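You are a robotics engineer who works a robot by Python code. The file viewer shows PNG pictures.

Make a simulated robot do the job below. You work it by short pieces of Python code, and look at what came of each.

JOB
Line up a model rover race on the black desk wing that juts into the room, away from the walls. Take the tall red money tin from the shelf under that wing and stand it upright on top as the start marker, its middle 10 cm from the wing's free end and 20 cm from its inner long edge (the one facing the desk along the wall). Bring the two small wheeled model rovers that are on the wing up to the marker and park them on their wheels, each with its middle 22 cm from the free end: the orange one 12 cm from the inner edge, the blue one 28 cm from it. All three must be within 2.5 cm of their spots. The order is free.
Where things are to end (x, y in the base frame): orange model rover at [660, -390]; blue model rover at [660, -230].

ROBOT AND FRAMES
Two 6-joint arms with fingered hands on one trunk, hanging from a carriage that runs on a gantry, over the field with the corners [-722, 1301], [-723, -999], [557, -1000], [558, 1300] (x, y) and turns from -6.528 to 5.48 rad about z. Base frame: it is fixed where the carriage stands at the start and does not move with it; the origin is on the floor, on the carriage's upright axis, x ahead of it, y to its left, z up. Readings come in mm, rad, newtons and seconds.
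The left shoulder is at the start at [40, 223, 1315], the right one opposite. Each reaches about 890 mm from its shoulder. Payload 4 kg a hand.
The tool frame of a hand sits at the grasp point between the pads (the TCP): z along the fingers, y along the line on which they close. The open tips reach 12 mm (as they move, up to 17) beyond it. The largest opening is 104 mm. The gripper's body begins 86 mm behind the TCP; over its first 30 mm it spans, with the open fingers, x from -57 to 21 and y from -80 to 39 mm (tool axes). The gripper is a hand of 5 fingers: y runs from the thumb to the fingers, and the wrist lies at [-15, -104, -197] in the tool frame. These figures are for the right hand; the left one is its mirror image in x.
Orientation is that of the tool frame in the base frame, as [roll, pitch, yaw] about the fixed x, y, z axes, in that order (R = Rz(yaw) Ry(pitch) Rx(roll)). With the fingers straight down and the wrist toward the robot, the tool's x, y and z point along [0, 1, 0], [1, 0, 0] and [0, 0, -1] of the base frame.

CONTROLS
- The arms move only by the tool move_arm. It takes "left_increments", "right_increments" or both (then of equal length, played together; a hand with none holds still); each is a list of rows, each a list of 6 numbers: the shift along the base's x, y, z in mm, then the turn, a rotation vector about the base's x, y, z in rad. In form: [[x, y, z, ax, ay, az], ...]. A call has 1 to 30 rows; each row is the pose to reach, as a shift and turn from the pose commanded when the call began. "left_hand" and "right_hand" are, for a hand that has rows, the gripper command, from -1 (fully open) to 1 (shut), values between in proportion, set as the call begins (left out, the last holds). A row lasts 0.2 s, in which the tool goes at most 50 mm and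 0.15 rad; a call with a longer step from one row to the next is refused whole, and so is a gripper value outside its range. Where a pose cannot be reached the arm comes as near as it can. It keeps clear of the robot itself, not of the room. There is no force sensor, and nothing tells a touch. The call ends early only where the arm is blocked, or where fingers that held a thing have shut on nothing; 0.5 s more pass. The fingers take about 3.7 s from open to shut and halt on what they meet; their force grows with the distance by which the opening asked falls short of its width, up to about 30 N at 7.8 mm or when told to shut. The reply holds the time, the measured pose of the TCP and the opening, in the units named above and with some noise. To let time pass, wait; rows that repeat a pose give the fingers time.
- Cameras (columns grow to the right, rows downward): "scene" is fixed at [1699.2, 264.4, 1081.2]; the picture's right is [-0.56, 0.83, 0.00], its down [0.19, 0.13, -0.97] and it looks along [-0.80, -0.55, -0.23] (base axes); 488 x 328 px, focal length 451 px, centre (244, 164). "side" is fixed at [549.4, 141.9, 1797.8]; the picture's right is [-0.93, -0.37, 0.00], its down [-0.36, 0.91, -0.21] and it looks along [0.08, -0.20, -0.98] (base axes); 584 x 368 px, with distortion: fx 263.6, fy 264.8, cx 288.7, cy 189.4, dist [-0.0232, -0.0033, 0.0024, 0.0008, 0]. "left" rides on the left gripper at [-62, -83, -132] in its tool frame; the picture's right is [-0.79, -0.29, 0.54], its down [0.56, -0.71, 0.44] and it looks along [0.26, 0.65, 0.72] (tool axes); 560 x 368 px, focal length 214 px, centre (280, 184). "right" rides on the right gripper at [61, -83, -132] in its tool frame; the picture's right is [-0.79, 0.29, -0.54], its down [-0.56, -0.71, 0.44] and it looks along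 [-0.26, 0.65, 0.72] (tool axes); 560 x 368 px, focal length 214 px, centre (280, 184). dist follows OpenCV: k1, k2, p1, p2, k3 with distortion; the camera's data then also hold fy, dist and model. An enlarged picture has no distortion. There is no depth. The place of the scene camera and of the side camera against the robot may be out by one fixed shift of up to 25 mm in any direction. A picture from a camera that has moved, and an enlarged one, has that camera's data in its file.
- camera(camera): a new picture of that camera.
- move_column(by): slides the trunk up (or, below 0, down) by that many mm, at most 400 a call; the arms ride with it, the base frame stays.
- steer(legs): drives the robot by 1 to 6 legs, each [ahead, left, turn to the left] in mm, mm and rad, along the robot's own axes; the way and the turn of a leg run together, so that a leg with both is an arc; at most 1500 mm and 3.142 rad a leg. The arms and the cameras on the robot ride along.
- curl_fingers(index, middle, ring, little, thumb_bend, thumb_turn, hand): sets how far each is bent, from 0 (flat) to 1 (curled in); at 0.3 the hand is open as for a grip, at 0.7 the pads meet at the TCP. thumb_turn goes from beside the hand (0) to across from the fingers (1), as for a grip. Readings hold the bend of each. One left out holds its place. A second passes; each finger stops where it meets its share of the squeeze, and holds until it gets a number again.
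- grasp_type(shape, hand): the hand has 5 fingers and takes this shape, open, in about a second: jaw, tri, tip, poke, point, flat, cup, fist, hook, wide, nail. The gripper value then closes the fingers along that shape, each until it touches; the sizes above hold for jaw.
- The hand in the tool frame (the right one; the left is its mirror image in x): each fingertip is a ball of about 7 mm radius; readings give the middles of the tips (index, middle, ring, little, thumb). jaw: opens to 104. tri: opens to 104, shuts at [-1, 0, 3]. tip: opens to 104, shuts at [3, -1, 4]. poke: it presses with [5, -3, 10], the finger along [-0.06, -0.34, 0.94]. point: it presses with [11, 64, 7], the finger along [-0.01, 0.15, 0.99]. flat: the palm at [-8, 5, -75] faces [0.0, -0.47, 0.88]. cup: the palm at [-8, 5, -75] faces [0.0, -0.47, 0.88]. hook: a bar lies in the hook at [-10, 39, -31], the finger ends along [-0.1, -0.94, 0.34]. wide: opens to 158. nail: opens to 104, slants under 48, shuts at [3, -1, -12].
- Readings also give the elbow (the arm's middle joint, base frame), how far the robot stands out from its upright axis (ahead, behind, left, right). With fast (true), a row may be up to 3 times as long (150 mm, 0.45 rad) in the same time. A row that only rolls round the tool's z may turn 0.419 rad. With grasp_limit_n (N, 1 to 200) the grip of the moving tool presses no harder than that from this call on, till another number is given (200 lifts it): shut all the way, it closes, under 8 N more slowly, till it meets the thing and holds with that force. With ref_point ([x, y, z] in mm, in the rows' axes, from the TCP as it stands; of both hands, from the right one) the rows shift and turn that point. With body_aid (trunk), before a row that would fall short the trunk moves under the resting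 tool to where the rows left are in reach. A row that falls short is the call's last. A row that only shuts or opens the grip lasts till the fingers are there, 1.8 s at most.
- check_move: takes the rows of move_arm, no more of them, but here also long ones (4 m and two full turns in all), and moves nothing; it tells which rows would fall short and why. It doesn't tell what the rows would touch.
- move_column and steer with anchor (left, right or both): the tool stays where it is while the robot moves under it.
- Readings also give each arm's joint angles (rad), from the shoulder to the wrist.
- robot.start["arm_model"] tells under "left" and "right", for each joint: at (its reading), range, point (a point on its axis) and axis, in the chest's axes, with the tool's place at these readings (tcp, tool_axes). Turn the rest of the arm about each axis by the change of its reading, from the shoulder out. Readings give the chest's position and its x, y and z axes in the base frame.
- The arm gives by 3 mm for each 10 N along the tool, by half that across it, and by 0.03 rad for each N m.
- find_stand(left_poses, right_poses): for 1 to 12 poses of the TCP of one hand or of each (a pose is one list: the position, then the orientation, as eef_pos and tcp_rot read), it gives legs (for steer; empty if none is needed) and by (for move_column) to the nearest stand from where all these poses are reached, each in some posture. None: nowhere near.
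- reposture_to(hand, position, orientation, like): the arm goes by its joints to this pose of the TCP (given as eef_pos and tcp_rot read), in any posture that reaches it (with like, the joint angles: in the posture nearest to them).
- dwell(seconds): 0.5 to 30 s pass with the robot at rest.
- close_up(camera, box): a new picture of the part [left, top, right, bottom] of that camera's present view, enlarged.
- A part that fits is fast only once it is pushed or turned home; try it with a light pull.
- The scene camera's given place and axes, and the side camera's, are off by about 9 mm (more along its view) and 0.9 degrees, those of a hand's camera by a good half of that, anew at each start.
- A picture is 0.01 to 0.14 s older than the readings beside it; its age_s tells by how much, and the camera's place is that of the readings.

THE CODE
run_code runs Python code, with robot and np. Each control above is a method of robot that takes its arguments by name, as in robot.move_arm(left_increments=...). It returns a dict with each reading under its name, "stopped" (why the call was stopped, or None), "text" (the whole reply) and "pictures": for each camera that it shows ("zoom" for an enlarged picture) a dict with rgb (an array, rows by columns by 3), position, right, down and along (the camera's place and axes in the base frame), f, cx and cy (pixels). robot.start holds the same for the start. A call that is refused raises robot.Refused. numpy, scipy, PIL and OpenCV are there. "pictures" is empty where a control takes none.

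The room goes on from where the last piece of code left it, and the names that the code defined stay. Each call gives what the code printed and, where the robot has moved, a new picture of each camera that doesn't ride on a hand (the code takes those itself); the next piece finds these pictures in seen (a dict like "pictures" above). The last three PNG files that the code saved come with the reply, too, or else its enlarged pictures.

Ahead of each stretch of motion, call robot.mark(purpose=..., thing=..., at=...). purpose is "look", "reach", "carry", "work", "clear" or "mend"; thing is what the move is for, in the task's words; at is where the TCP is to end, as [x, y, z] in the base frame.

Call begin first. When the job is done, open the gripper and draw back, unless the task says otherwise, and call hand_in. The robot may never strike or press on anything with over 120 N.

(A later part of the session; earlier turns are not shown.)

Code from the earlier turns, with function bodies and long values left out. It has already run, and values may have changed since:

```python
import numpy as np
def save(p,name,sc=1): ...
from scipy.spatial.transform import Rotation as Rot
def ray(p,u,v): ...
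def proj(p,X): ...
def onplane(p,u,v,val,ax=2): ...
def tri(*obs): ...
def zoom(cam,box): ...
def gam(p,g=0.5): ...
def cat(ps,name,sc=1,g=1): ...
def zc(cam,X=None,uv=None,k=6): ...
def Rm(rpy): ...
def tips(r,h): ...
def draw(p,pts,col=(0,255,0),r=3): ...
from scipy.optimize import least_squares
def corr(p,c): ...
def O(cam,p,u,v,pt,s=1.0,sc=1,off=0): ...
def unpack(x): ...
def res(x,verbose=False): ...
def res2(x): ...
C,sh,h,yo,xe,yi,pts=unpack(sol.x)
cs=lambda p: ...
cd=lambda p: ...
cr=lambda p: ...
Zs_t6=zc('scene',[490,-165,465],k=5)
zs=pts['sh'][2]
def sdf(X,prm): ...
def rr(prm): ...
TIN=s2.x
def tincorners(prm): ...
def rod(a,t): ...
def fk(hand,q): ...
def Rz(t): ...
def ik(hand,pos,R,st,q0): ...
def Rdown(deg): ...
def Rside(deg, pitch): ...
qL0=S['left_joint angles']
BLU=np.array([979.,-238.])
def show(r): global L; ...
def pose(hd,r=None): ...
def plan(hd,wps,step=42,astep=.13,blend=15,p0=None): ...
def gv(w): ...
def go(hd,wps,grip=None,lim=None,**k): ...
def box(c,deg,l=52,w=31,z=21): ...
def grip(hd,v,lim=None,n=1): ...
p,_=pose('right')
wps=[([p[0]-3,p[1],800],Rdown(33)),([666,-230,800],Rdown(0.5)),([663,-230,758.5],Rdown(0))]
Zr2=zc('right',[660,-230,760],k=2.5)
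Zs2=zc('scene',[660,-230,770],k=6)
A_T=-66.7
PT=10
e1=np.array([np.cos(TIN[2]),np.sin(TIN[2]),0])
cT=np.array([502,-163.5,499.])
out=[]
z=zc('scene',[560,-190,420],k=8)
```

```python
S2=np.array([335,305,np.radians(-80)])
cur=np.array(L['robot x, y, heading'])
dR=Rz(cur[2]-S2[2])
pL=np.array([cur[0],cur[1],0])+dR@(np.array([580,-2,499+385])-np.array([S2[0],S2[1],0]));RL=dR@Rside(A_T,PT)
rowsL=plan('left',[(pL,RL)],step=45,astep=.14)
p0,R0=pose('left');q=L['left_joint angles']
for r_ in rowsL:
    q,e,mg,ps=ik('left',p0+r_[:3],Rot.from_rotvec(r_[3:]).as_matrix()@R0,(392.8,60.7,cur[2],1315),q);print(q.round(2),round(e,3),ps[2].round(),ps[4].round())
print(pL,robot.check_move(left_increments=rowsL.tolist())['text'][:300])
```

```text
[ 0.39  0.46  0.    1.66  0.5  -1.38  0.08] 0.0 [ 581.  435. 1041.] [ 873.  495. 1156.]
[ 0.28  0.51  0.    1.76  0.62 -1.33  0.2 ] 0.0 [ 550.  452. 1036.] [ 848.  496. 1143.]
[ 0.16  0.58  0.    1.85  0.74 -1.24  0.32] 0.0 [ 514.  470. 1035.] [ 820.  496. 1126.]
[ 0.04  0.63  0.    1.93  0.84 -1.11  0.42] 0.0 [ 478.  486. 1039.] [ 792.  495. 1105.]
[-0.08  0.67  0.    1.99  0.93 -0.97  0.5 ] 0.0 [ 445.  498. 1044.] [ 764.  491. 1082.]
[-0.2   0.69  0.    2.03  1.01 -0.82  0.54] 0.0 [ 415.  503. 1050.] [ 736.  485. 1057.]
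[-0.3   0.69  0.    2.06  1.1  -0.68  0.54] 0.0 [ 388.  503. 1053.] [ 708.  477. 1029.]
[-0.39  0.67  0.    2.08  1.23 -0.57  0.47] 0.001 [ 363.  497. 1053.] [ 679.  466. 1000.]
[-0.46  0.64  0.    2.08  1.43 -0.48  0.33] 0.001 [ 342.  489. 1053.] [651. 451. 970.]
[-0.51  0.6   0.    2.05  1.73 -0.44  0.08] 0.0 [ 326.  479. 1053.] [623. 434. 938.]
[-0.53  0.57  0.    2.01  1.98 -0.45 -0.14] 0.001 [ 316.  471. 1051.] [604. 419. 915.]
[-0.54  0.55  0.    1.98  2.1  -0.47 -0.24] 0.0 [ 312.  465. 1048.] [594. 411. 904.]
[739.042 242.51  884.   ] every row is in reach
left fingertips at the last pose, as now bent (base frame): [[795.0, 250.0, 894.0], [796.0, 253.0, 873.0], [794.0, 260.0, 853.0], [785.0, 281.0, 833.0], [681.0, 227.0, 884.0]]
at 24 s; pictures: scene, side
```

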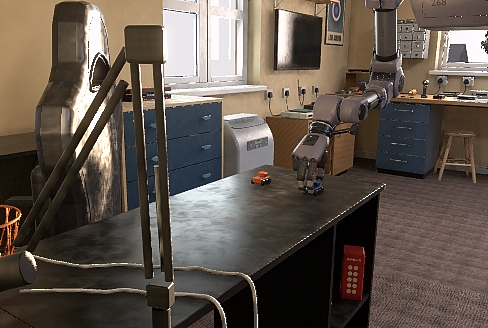

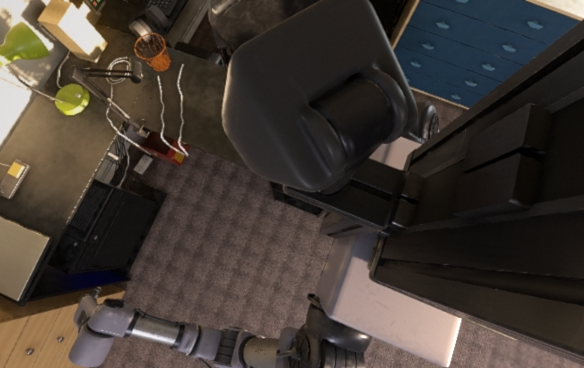

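```python
robot.mark(purpose='clear',thing='blue model rover',at=[664,-230,840])
grip('right',gv(82))
assert L['right_gripper_width']>68
rowsR=plan('right',[([664,-230,840],Rdown(0))],step=26)
rowsR=np.vstack([rowsR,np.repeat(rowsR[-1:],len(rowsL)-len(rowsR),0)])
show(robot.move_arm(left_increments=rowsL.round(4).tolist(),right_increments=rowsR.round(4).tolist(),left_hand=gv(92)))
assert L['stopped'] is None and L['right_eef_pos'][2]>825 and L['left_eef_pos'][2]>870
robot.mark(purpose='reach',thing='red money tin',at=[502,-164,499])
cur=np.array(L['robot x, y, heading']);th=S2[2]-cur[2]
d=(Rz(-cur[2]-th/2)@np.r_[S2[:2]-cur[:2],0])[:2]/(np.sin(th/2)/(th/2))
print(d,th)
show(robot.steer(legs=[[float(d[0]),float(d[1]),float(th)]]))
L1=robot.camera(camera='left')['pictures']['left'];L1r=L
save(gam(L1,.7),'a.png',2)
```

```text
stopped: None t 26.0 robot [392.3, 58.0, -0.01] chest [392.8, 60.8, 1314.8]
left [989.9, 478.1, 964.6] [3.14, 0.003, 1.558] w 103.7 jaw q [0.436, 0.44, 0.0, 1.609, 0.438, -1.395, 0.017]
right [662.8, -230.3, 755.2] [3.14, 0.0, 1.565] w 82.6 tri q [-0.623, 0.075, 0.0, 2.072, 0.038, -0.801, 0.04]
[[10.1, 47.6, 4.2], [-9.7, 47.4, 3.7], [-25.6, -7.7, -55.3], [-42.5, -10.5, -62.1], [-0.9, -48.7, 2.7]]
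stopped: None t 28.9 robot [392.3, 58.0, -0.01] chest [392.8, 60.8, 1314.8]
left [738.1, 241.7, 883.6] [-3.126, 1.393, 1.811] w 91.6 jaw q [-0.545, 0.548, 0.0, 1.983, 2.087, -0.461, -0.229]
right [665.5, -229.5, 842.7] [-3.14, -0.009, 1.575] w 82.7 tri q [-0.648, 0.134, 0.0, 2.36, 0.061, -1.065, 0.093]
[-220.672  164.202] -1.3862634015954636
stopped: None t 32.8 robot [337.4, 310.5, -1.422] chest [337.0, 309.4, 1315.8]
left [572.3, -4.6, 884.3] [-3.133, 1.391, 0.396] w 91.6 jaw q [-0.543, 0.55, 0.0, 1.983, 2.084, -0.464, -0.225]
right [95.6, -8.5, 842.6] [-3.137, -0.003, 0.169] w 82.7 tri q [-0.646, 0.133, 0.0, 2.36, 0.056, -1.07, 0.089]
at 33 s; pictures: scene, side, a.png
```

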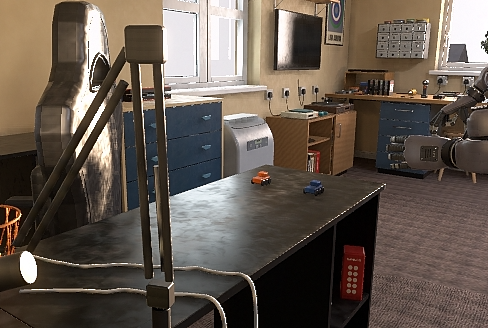

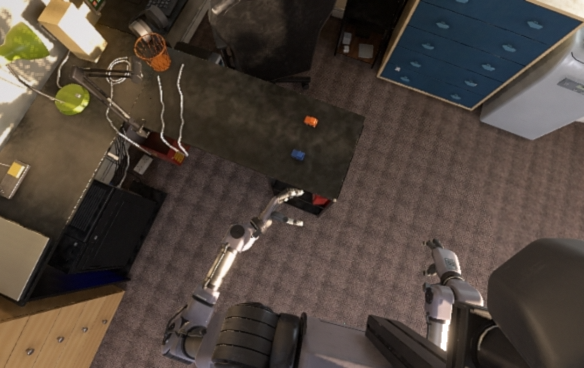

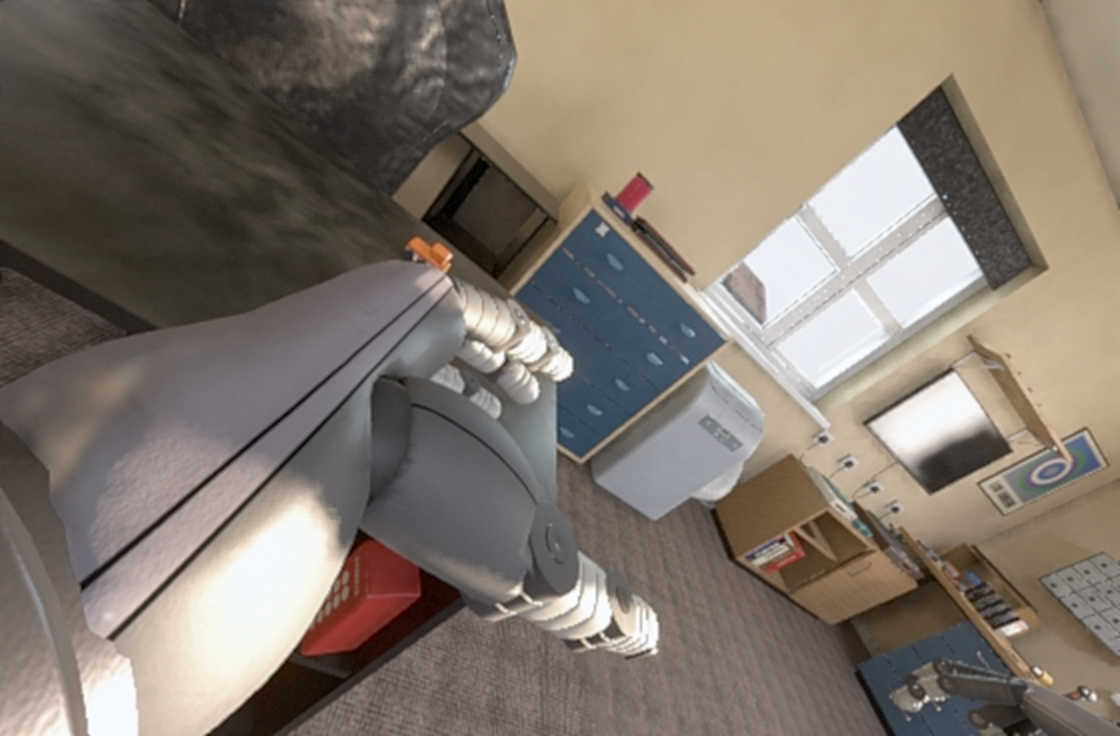

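```python
T1=tips(L,'left');print(T1)
Zd3=zc('side',[660,-310,750],k=6);save(gam(draw(cd(Zd3),box([660,-390],0,50,28)+box([660,-230],0,50,28)),.7),'a.png',2)
Zd4=zc('side',[572,-20,880],k=5);save(gam(draw(cd(Zd4),list(T1)+[[x,-105,884] for x in range(500,700,20)]),.7),'b.png',2)
Zl1=zc('left',[500,-150,470],k=3);save(gam(Zl1,.5),'c.png',2)
```

```text
[[587.313 -55.625 893.709]
 [589.991 -54.499 873.808]
 [597.234 -51.726 854.076]
 [614.844 -42.236 834.114]
 [549.472  44.841 883.328]]
at 33 s; pictures: a.png, b.png, c.png
```

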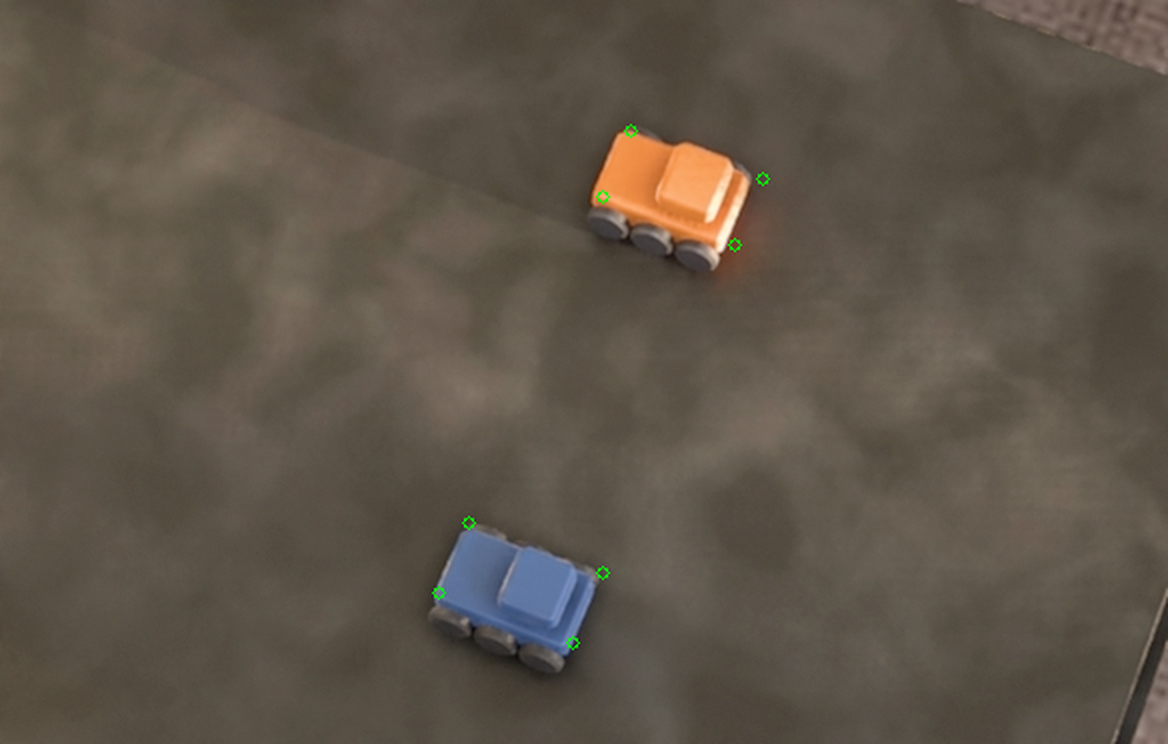

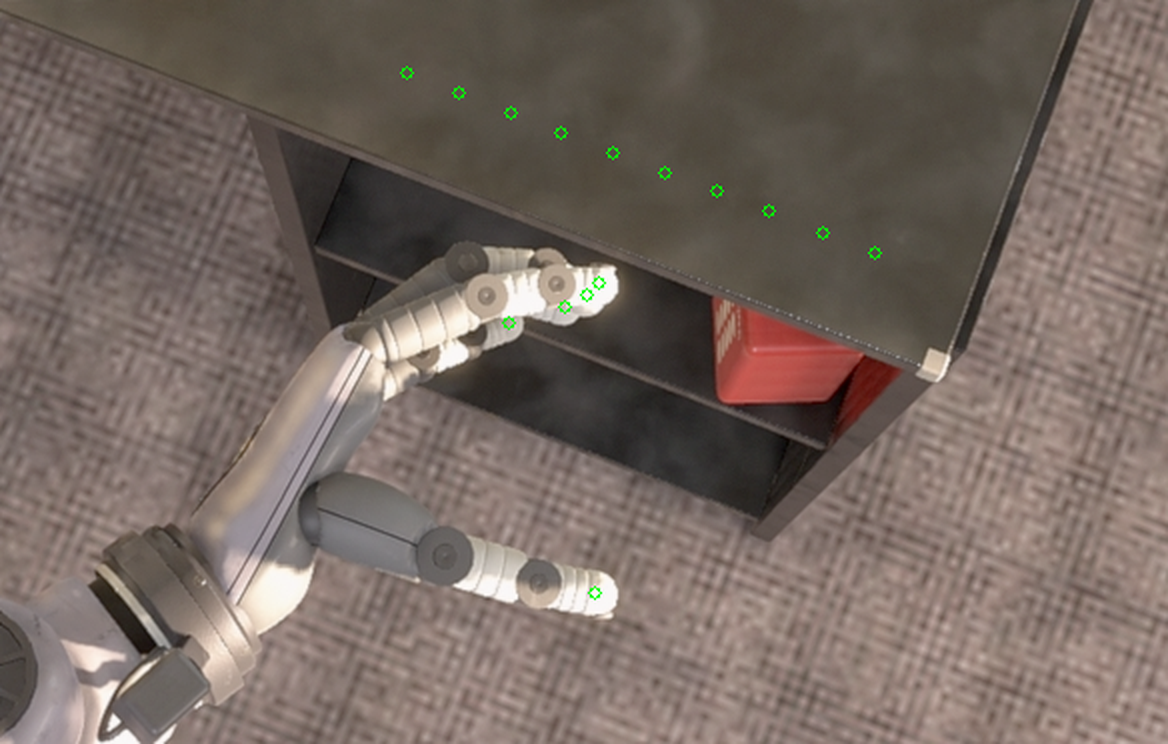

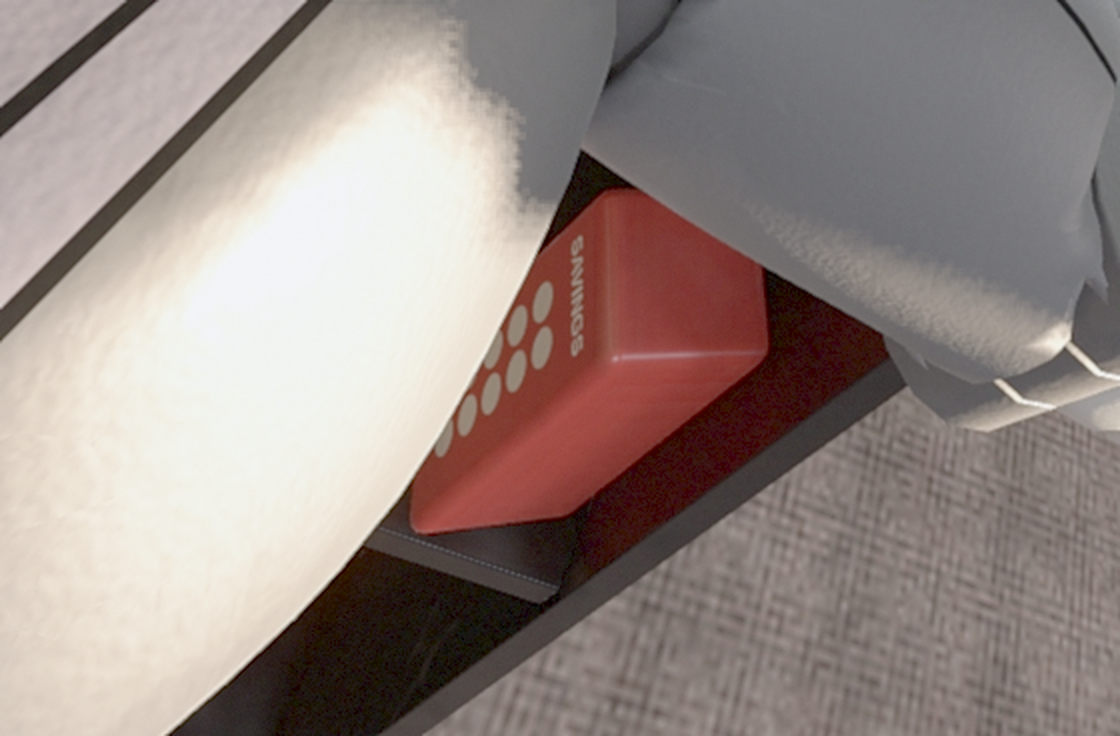

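```python
show(robot.move_column(by=-385))
L2=robot.camera(camera='left')['pictures']['left'];L2r=L
save(gam(L2,.45),'a.png',2)
Zl2=zc('left',[540,-180,470],k=2.5);save(gam(Zl2,.45),'b.png',2)
```

```text
stopped: None t 38.1 robot [337.4, 310.6, -1.422] chest [337.2, 309.0, 930.7]
left [571.0, -4.1, 500.0] [-3.128, 1.391, 0.398] w 91.6 jaw q [-0.545, 0.55, 0.0, 1.986, 2.082, -0.463, -0.222]
right [95.2, -7.9, 458.1] [-3.137, -0.003, 0.169] w 82.7 tri q [-0.646, 0.133, 0.0, 2.361, 0.056, -1.072, 0.089]
at 38 s; pictures: scene, side, a.png, b.png
```

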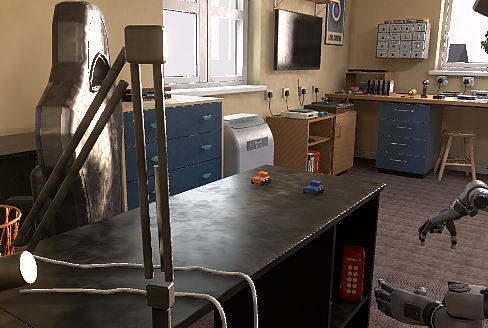

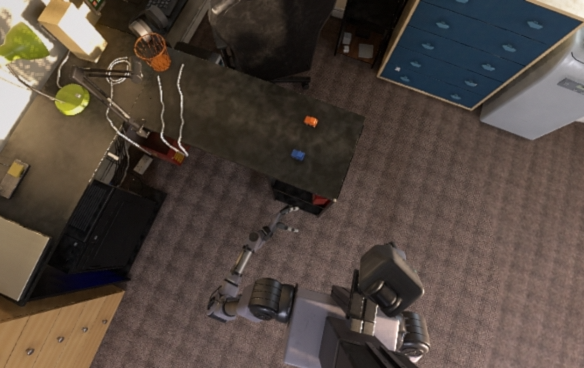

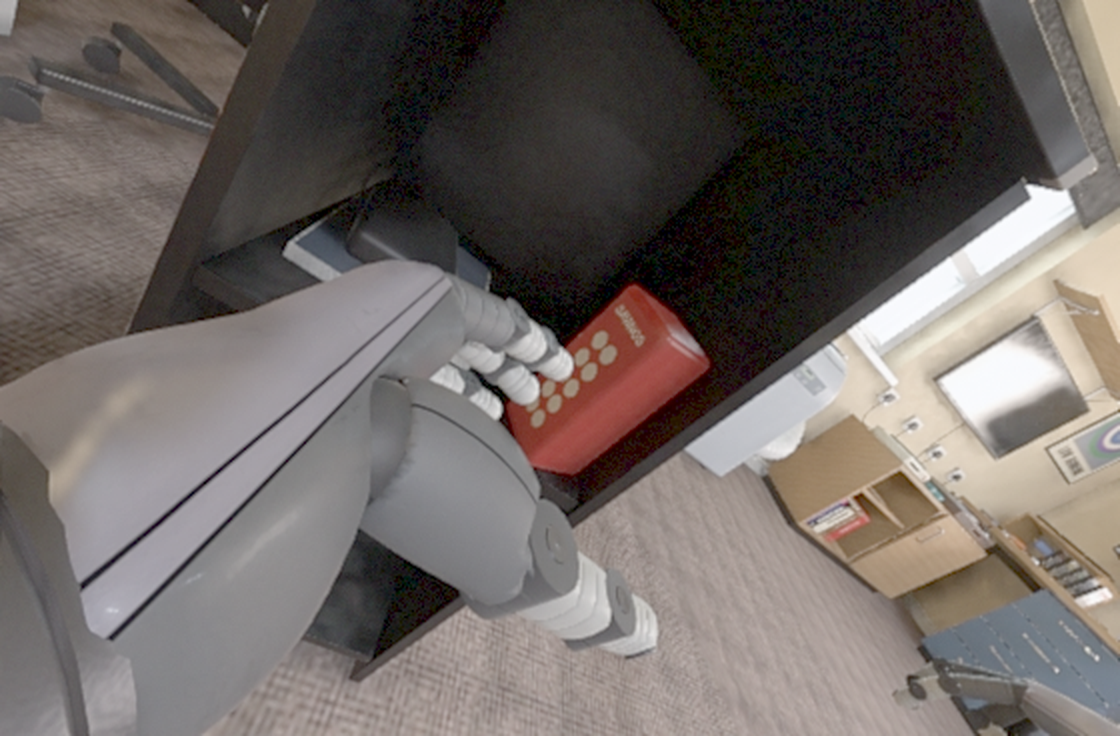

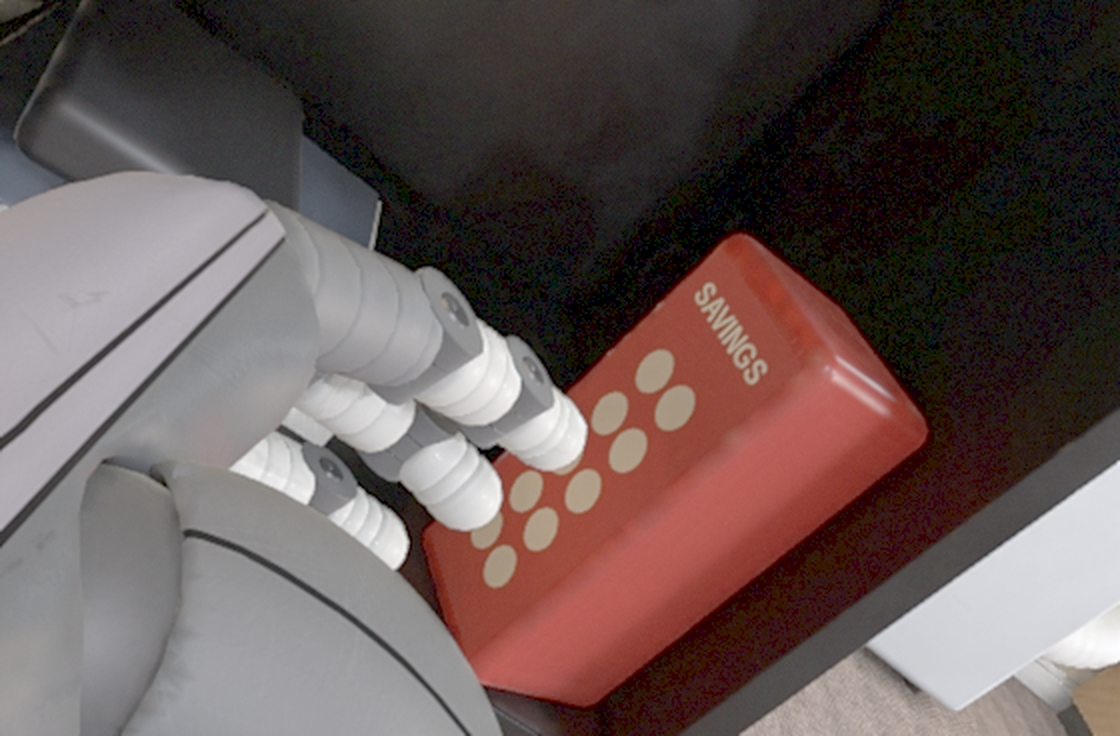

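```python
Zl3=zc('left',uv=(195,125),k=4);save(gam(Zl3,.45),'a.png',2)
T2=tips(L2r,'left')
Zl4=zc('left',T2[4],k=4);save(gam(draw(Zl4,T2),.7),'b.png',2)
# dots on the tin seen by scene (2.5x), left high (2x), left low (2x)
dots=[((564,360),(543,302),(655,371)),((633,367),(542,348),(675,408)),((558,435),(518,326),(609,414)),((627,441),(516,371),(628,451)),((622,516),(491,393),(583,491)),((616,589),(467,415),(541,529)),((610,662),None,(500,566)),((553,509),None,(526,492))]
def rl(x,vb=False):
    c=x[:6];r=[]
    def e(p,u,v,X,s=1):
        o,d=ray(p,u,v);w=(X-o)-d*((X-o)@d)
        if vb:print(w.round(1),end='')
        r.extend(w/s)
    for i,(a,b,c_) in enumerate(dots):
        X=x[6+3*i:9+3*i]; e(cs(Zs_t6),a[0]/2.5,a[1]/2.5,X,3)
        if b:e(corr(Zl1,c),b[0]/2,b[1]/2,X,3)
        e(corr(Zl2,c),c_[0]/2,c_[1]/2,X,3)
    e(corr(Zl2,c),548/2,432/2,T2[0]);e(corr(Zl2,c),463/2,492/2,T2[1]);e(corr(L2,c),632/2,632/2,T2[4],1.5)
    e(corr(Zl1,c),557/2,590/2,pts['sh'],2);e(corr(L2,c),1096/2,166/2,pts['A']+[-1,1,1],2)
    return np.r_[r,c[:3]/4,c[3:]/.007]
s3=least_squares(rl,np.r_[np.zeros(6),np.tile([530,-150,470],len(dots))],x_scale='jac');rl(s3.x,True)
CL=s3.x[:6];cl=lambda p:corr(p,CL);D=s3.x[6:].reshape(-1,3);print('\n',CL,'\n',D)
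print('face centre',D[:4].mean(0),'centre',D[:4].mean(0)-30.5*e1)
for uv in[(283,254),(490,272)]:print(onplane(cl(L2),uv[0]/2,uv[1]/2,zs),onplane(cl(L2),uv[0]/2,uv[1]/2,zs+15))
tc=[[*c,z] for c in tincorners(TIN) for z in (zs,zs+152)]
save(gam(draw(cl(Zl2),tc),.45),'c.png',2)
```

```text
[-0.2 -0.2  0.6][ 0.3  0.1 -0.1][-0.1  0.2 -0.5][-0.2 -0.2  0.5][ 0.3  0.  -0.1][-0.1  0.2 -0.4][-0.1 -0.2  0.4][ 0.3 -0.  -0.1][-0.2  0.2 -0.3][-0.1 -0.2  0.4][ 0.1  0.  -0.1][-0.   0.1 -0.3][-0.1 -0.3  0.4][ 0.2  0.1 -0.1][-0.1  0.2 -0.3][-0.2 -0.2  0.5][ 0.2 -0.  -0.1][-0.1  0.2 -0.4][-0.1 -0.1  0.4][ 0.1  0.1 -0.4][ 2.8  2.4 -7. ][-2.8 -2.4  7. ][ 0.1  0.2 -0.5][-0.9  0.3  0. ][ 1.1 -1.3 -0.3][ 2.4 -0.3 -0.7][0.8 0.7 2. ]
 [-1.284 -4.61  -1.385  0.008 -0.002  0.012] 
 [[ 532.805 -160.612  498.74 ]
 [ 526.654 -146.133  498.668]
 [ 532.62  -160.798  479.318]
 [ 526.649 -146.208  479.639]
 [ 526.828 -146.174  460.688]
 [ 526.839 -146.205  441.907]
 [ 527.216 -146.114  423.065]
 [ 531.585 -159.631  450.868]]
face centre [ 529.682 -153.438  489.091] centre [ 501.66  -165.48   489.091]
[ 737.451 -186.829  390.944] [ 731.172 -163.571  405.944]
[ 592.597 -428.984  390.944] [ 597.483 -387.061  405.944]
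at 38 s; pictures: a.png, b.png, c.png
```

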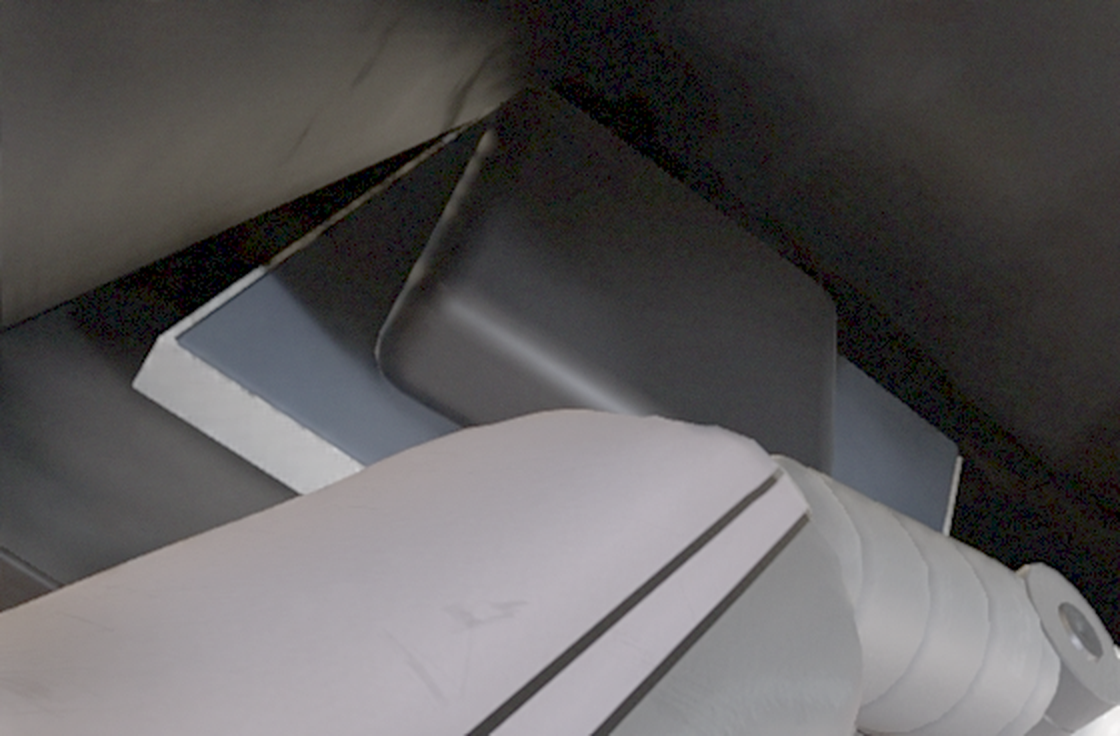

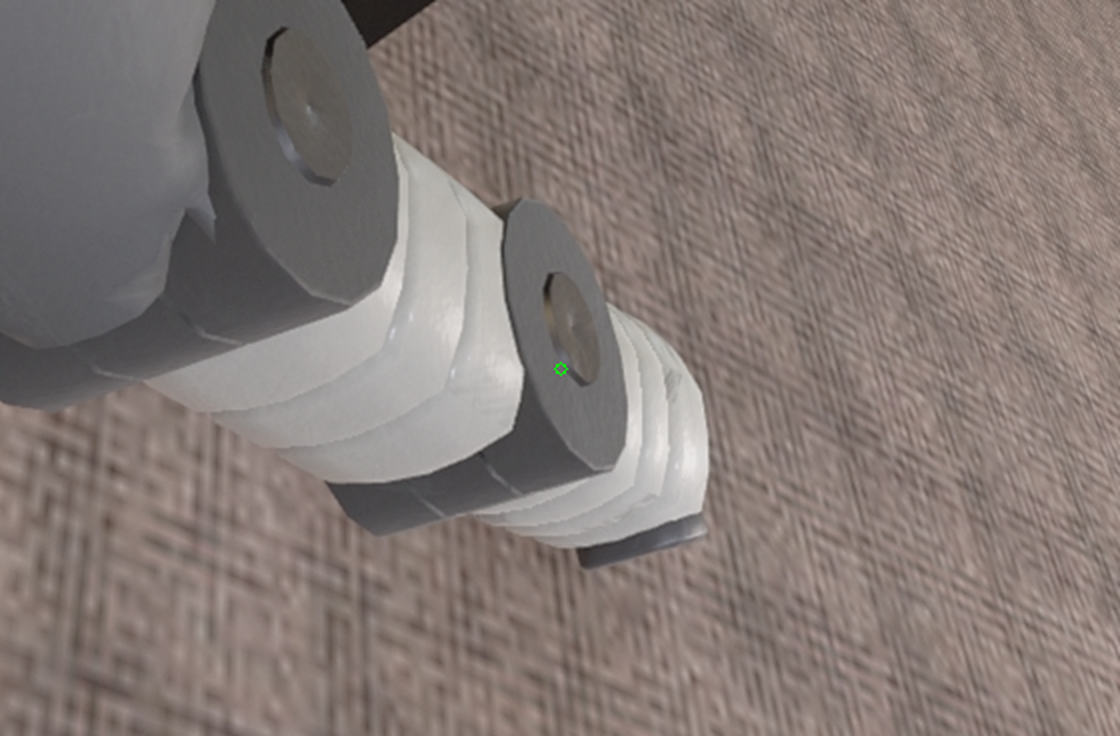

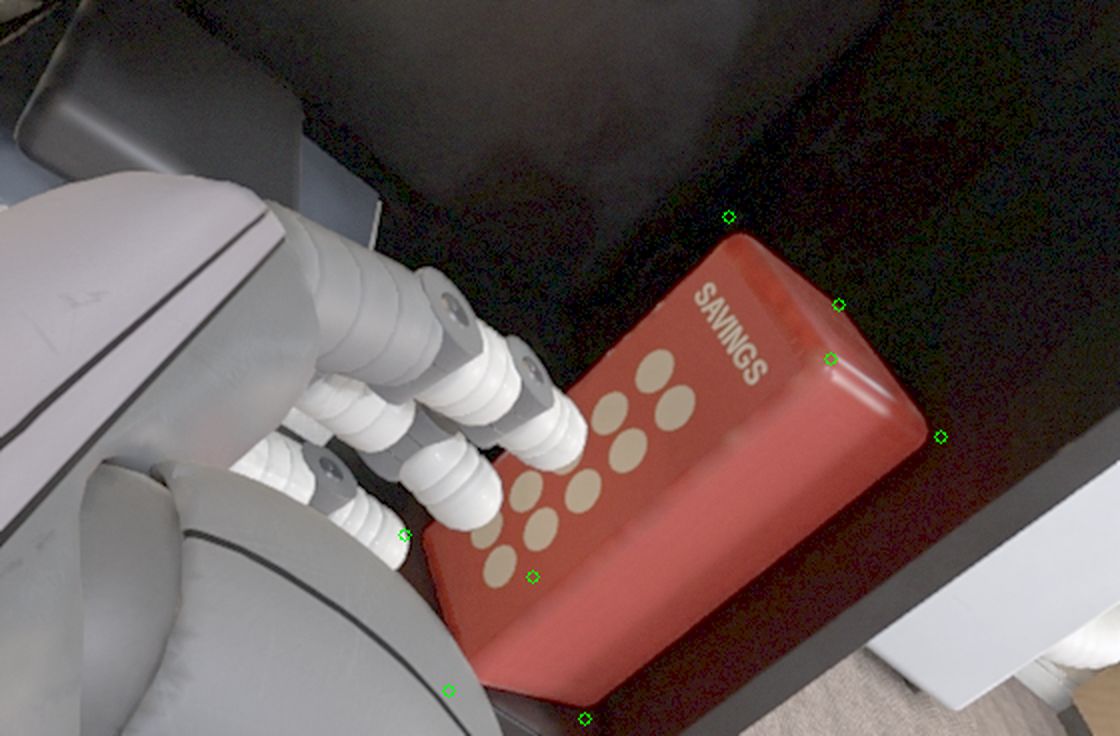

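```python
dots=dots[:-1]
s3=least_squares(rl,np.r_[np.zeros(6),np.tile([530,-150,470],len(dots))],x_scale='jac');CL=s3.x[:6];D=s3.x[6:].reshape(-1,3);print(CL,D[:4].mean(0)-30.5*e1)
b0=onplane(cl(Zl3),133/2,384/2,zs);b1=onplane(cl(Zl3),160/2,337/2,b0[1],1);print('book',b0,b1)
k0=onplane(cl(Zl3),390/2,380/2,b1[2]);k1=onplane(cl(Zl3),465/2,424/2,b1[2]);k2=onplane(cl(Zl3),435/2,280/2,k0[1],1);print('box',k0,k1,k2)
for uv in[(525,87),(835,305),(828,470),(650,412)]:print(onplane(cl(Zl3),uv[0]/2,uv[1]/2,k2[2]))
cT=np.array([501.5,-164.5,500.]);RT=Rside(-67,PT)
wps=[(cT+72*e1,RT),(cT+45*e1,RT)]
rows=plan('left',wps,step=30,blend=10);p0,_=pose('left');print((rows[:,:3]+p0).round())
print(robot.check_move(left_increments=rows.tolist())['text'][:300])
```

```text
[-1.325 -4.447 -1.308  0.008 -0.003  0.012] [ 501.883 -165.298  488.989]
book [ 737.387 -186.345  390.944] [ 737.376 -186.345  402.014]
box [ 709.988 -222.365  402.014] [ 695.022 -225.752  402.014] [ 712.819 -222.365  425.405]
[ 739.2   -341.804  425.405]
[ 652.042 -363.193  425.405]
[ 632.313 -267.383  425.405]
[ 668.873 -233.553  425.405]
[[ 571.  -17.  500.]
 [ 570.  -44.  500.]
 [ 569.  -73.  500.]
 [ 569. -102.  500.]
 [ 566. -130.  500.]
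 [ 552. -142.  500.]
 [ 543. -147.  500.]]
every row is in reach
left fingertips at the last pose, as now bent (base frame): [[560.0, -198.0, 508.0], [563.0, -196.0, 488.0], [570.0, -193.0, 468.0], [587.0, -184.0, 448.0], [520.0, -98.0, 498.0]]
at 38 s; pictures: scene, side
```

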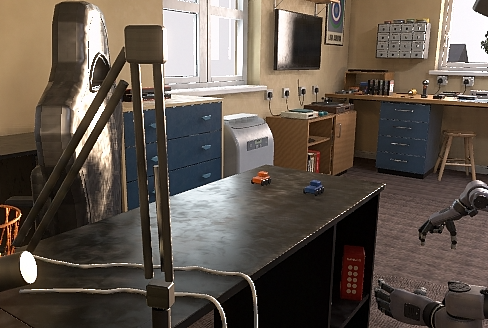

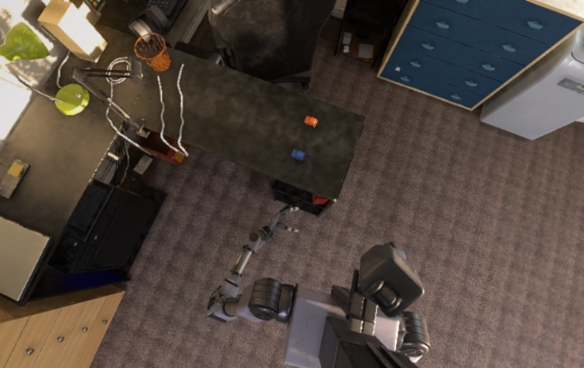

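```python
go('left',[(cT+72*e1,RT),(cT,RT)],step=28,blend=10)
T3=tips(L,'left');print(T3,'\n',(T3-cT)@np.array([e1,[-e1[1],e1[0],0]]).T)
Zl5=zc('left',cT,k=2);save(gam(Zl5,.6),'a.png',2)
Zd5=zc('side',[510,-120,490],k=7);save(gam(Zd5,.6),'b.png',2)
Zs5=zc('scene',[510,-150,470],k=4);save(gam(Zs5,.6),'c.png',2)
```

```text
9 rows
stopped: None t 40.5 robot [337.4, 310.6, -1.422] chest [337.2, 309.0, 930.7]
left [503.3, -163.9, 499.0] [-3.113, 1.395, 0.428] w 91.6 jaw q [-0.122, 0.049, 0.0, 1.768, 1.304, -0.695, 0.188]
right [95.2, -8.0, 457.7] [-3.135, -0.002, 0.168] w 82.7 tri q [-0.646, 0.133, 0.0, 2.361, 0.056, -1.07, 0.089]
[[ 518.987 -214.751  508.247]
 [ 521.551 -213.56   488.335]
 [ 528.658 -210.666  468.571]
 [ 546.048 -200.928  448.536]
 [ 479.86  -114.743  498.227]] 
 [[ -3.774 -53.073]
 [ -0.949 -52.991]
 [  6.724 -53.138]
 [ 26.546 -51.057]
 [ -0.236  54.259]]
at 40 s; pictures: scene, side, a.png, b.png, c.png
```

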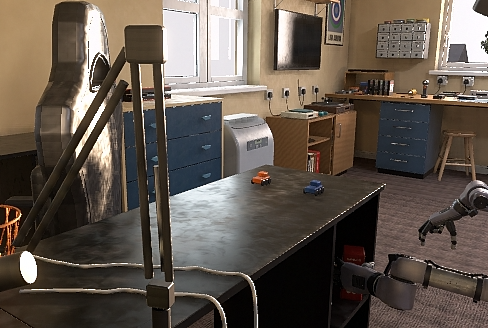

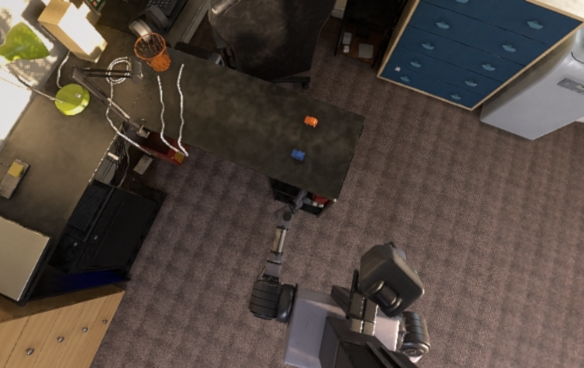

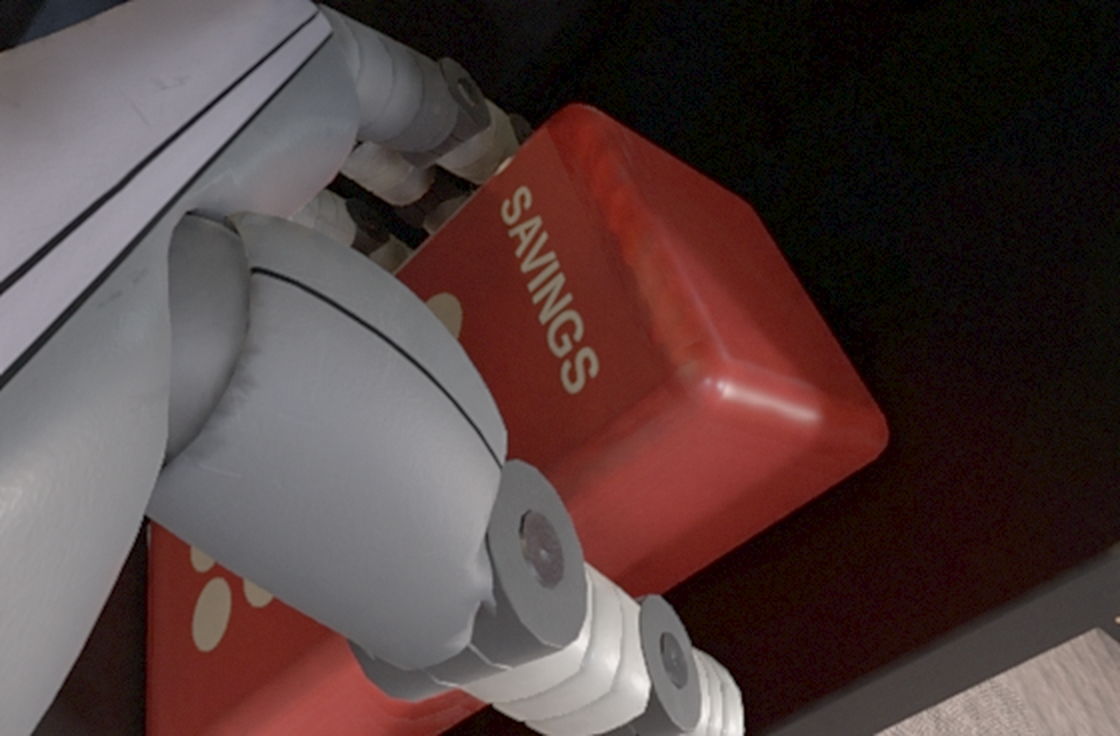

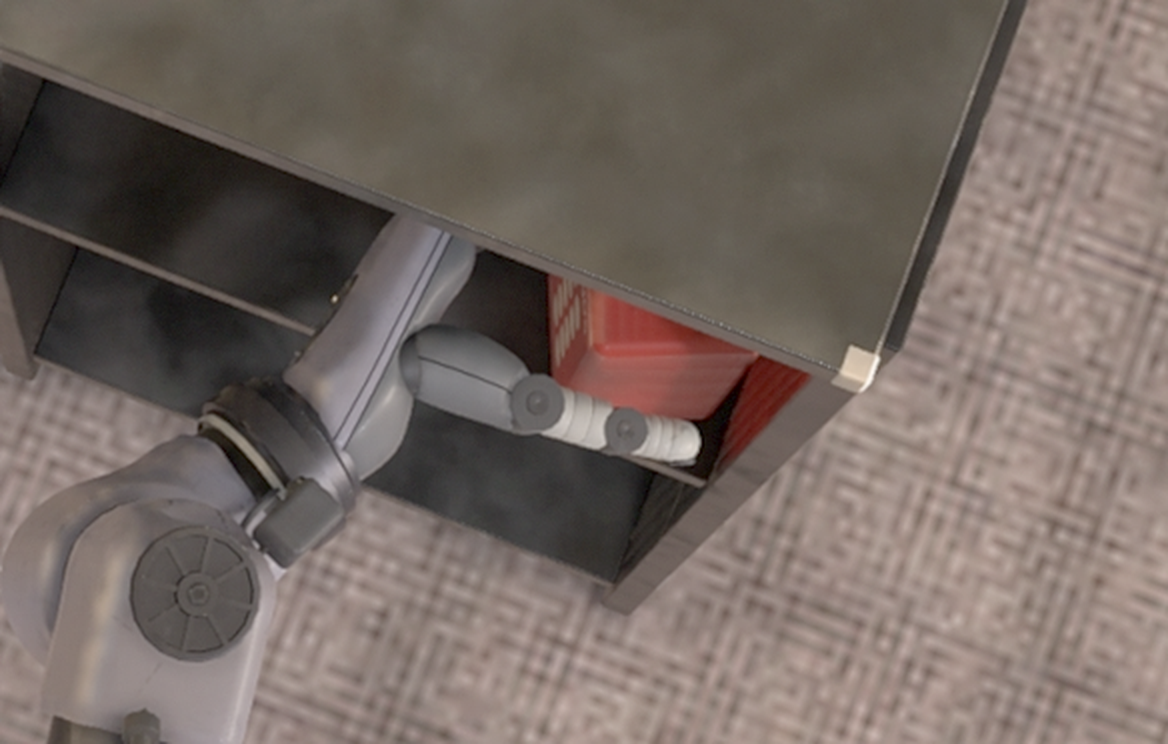

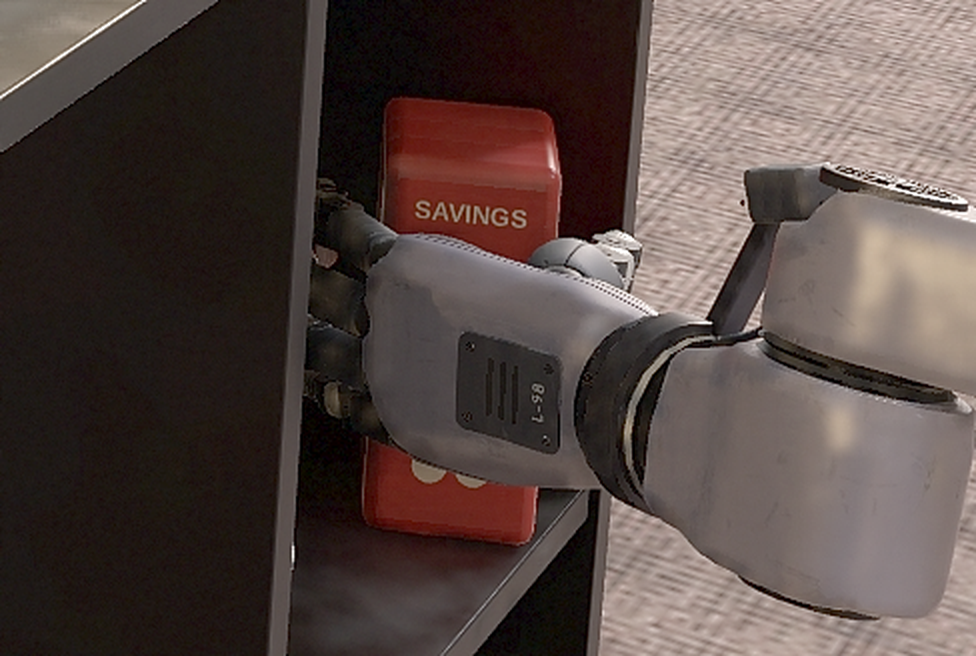

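```python
grip('left',1,22)
G=L
Zl6=zc('left',cT,k=2);save(gam(Zl6,.6),'a.png',2)
Zd6=zc('side',[510,-120,490],k=7);save(gam(Zd6,.6),'b.png',2)
Zs6=zc('scene',[510,-150,470],k=4);save(gam(Zs6,.6),'c.png',2)
```

```text
stopped: None t 42.6 robot [337.4, 310.6, -1.422] chest [337.1, 309.0, 930.7]
left [503.2, -163.5, 499.0] [-3.123, 1.395, 0.418] w 54.3 jaw q [-0.124, 0.049, 0.0, 1.768, 1.306, -0.693, 0.188]
right [95.0, -7.9, 457.6] [-3.135, -0.002, 0.168] w 82.7 tri q [-0.646, 0.133, 0.0, 2.361, 0.056, -1.07, 0.089]
[[-9.0, 34.7, 4.3], [10.0, 33.5, 4.7], [28.9, 34.6, 0.0], [50.6, 37.6, -11.8], [-1.0, -37.4, 2.1]]
at 43 s; pictures: scene, side, a.png, b.png, c.png
```

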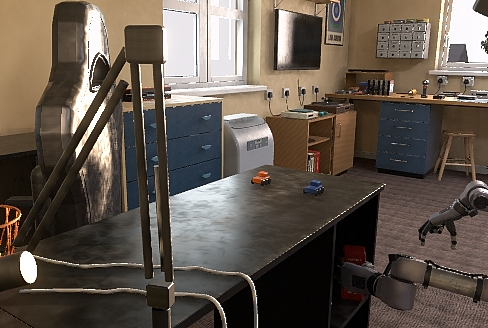

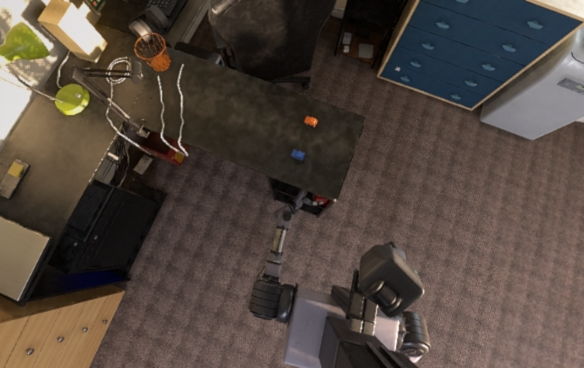

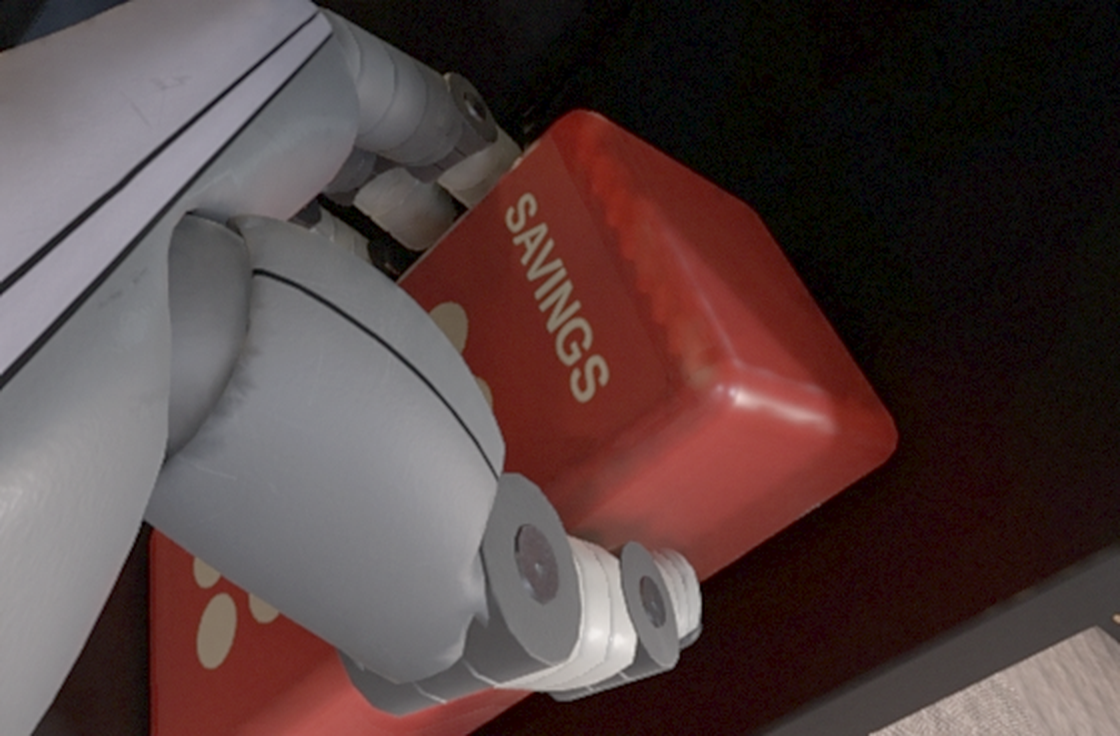

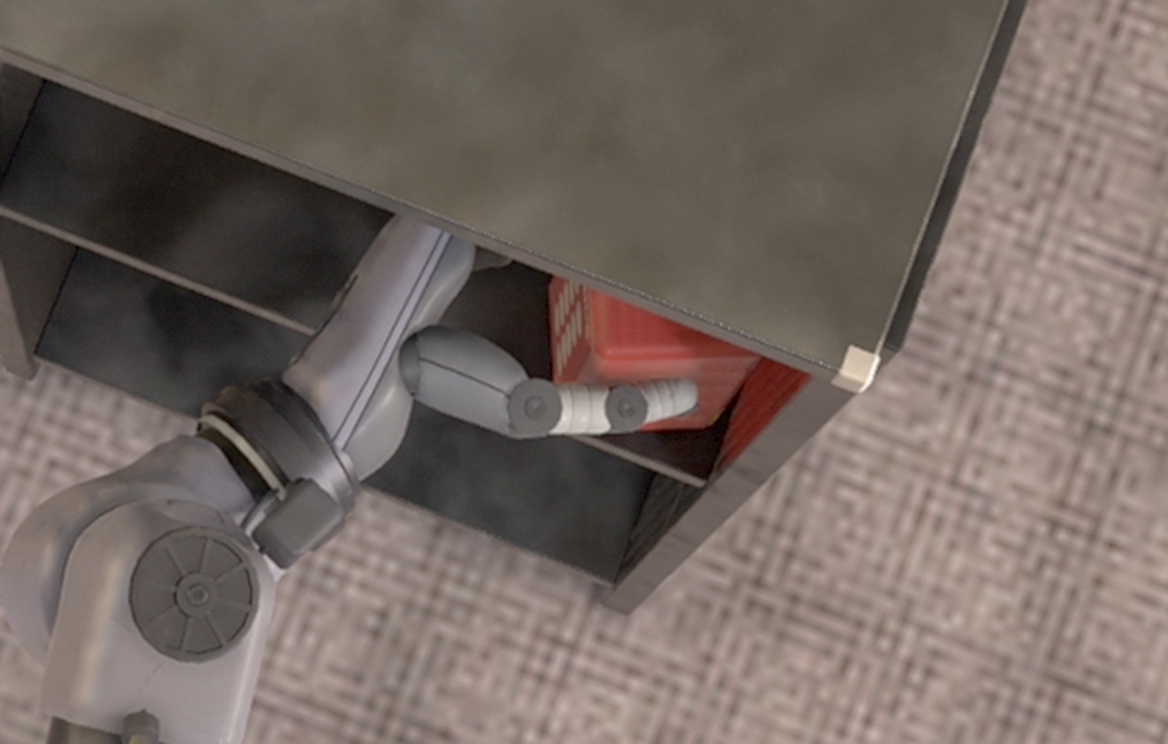

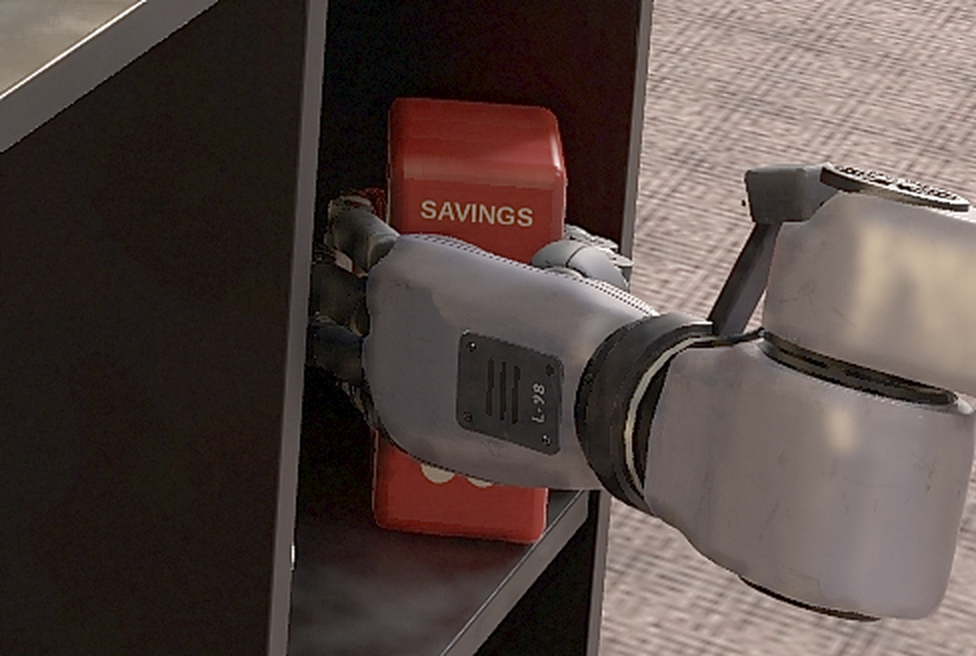

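```python
robot.mark(purpose='carry',thing='red money tin',at=[546,-311,849])
wps=[([513,-158,514],RT),([540,-22,520],RT)]
print(robot.check_move(left_increments=plan('left',wps,step=26,blend=6).tolist())['text'][:60])
go('left',wps,step=26,blend=6);print(L['left_fingertips'])
p,R=pose('left')
Zl7=zc('left',p+cT-np.array(G['left_eef_pos']),k=2);save(gam(Zl7,.6),'a.png',2)
Zd7=zc('side',p,k=7);save(gam(Zd7,.6),'b.png',2)
Zs7=zc('scene',p-[0,0,30],k=4);save(gam(Zs7,.6),'c.png',2)
```

```text
every row is in reach
left fingertips at the last pose, as n
8 rows
stopped: None t 44.7 robot [337.4, 310.6, -1.422] chest [337.0, 309.1, 930.7]
left [540.9, -23.5, 519.7] [3.103, 1.396, 0.368] w 51.5 jaw q [-0.531, 0.365, 0.0, 2.101, 1.648, -0.489, 0.086]
right [95.0, -7.9, 457.6] [-3.135, -0.004, 0.169] w 82.7 tri q [-0.646, 0.133, 0.0, 2.361, 0.056, -1.07, 0.089]
[[-9.2, 33.2, 3.1], [10.0, 33.5, 4.7], [28.9, 34.6, 0.0], [50.6, 37.6, -11.8], [0.1, -37.9, 2.3]]
at 45 s; pictures: scene, side, a.png, b.png, c.png
```

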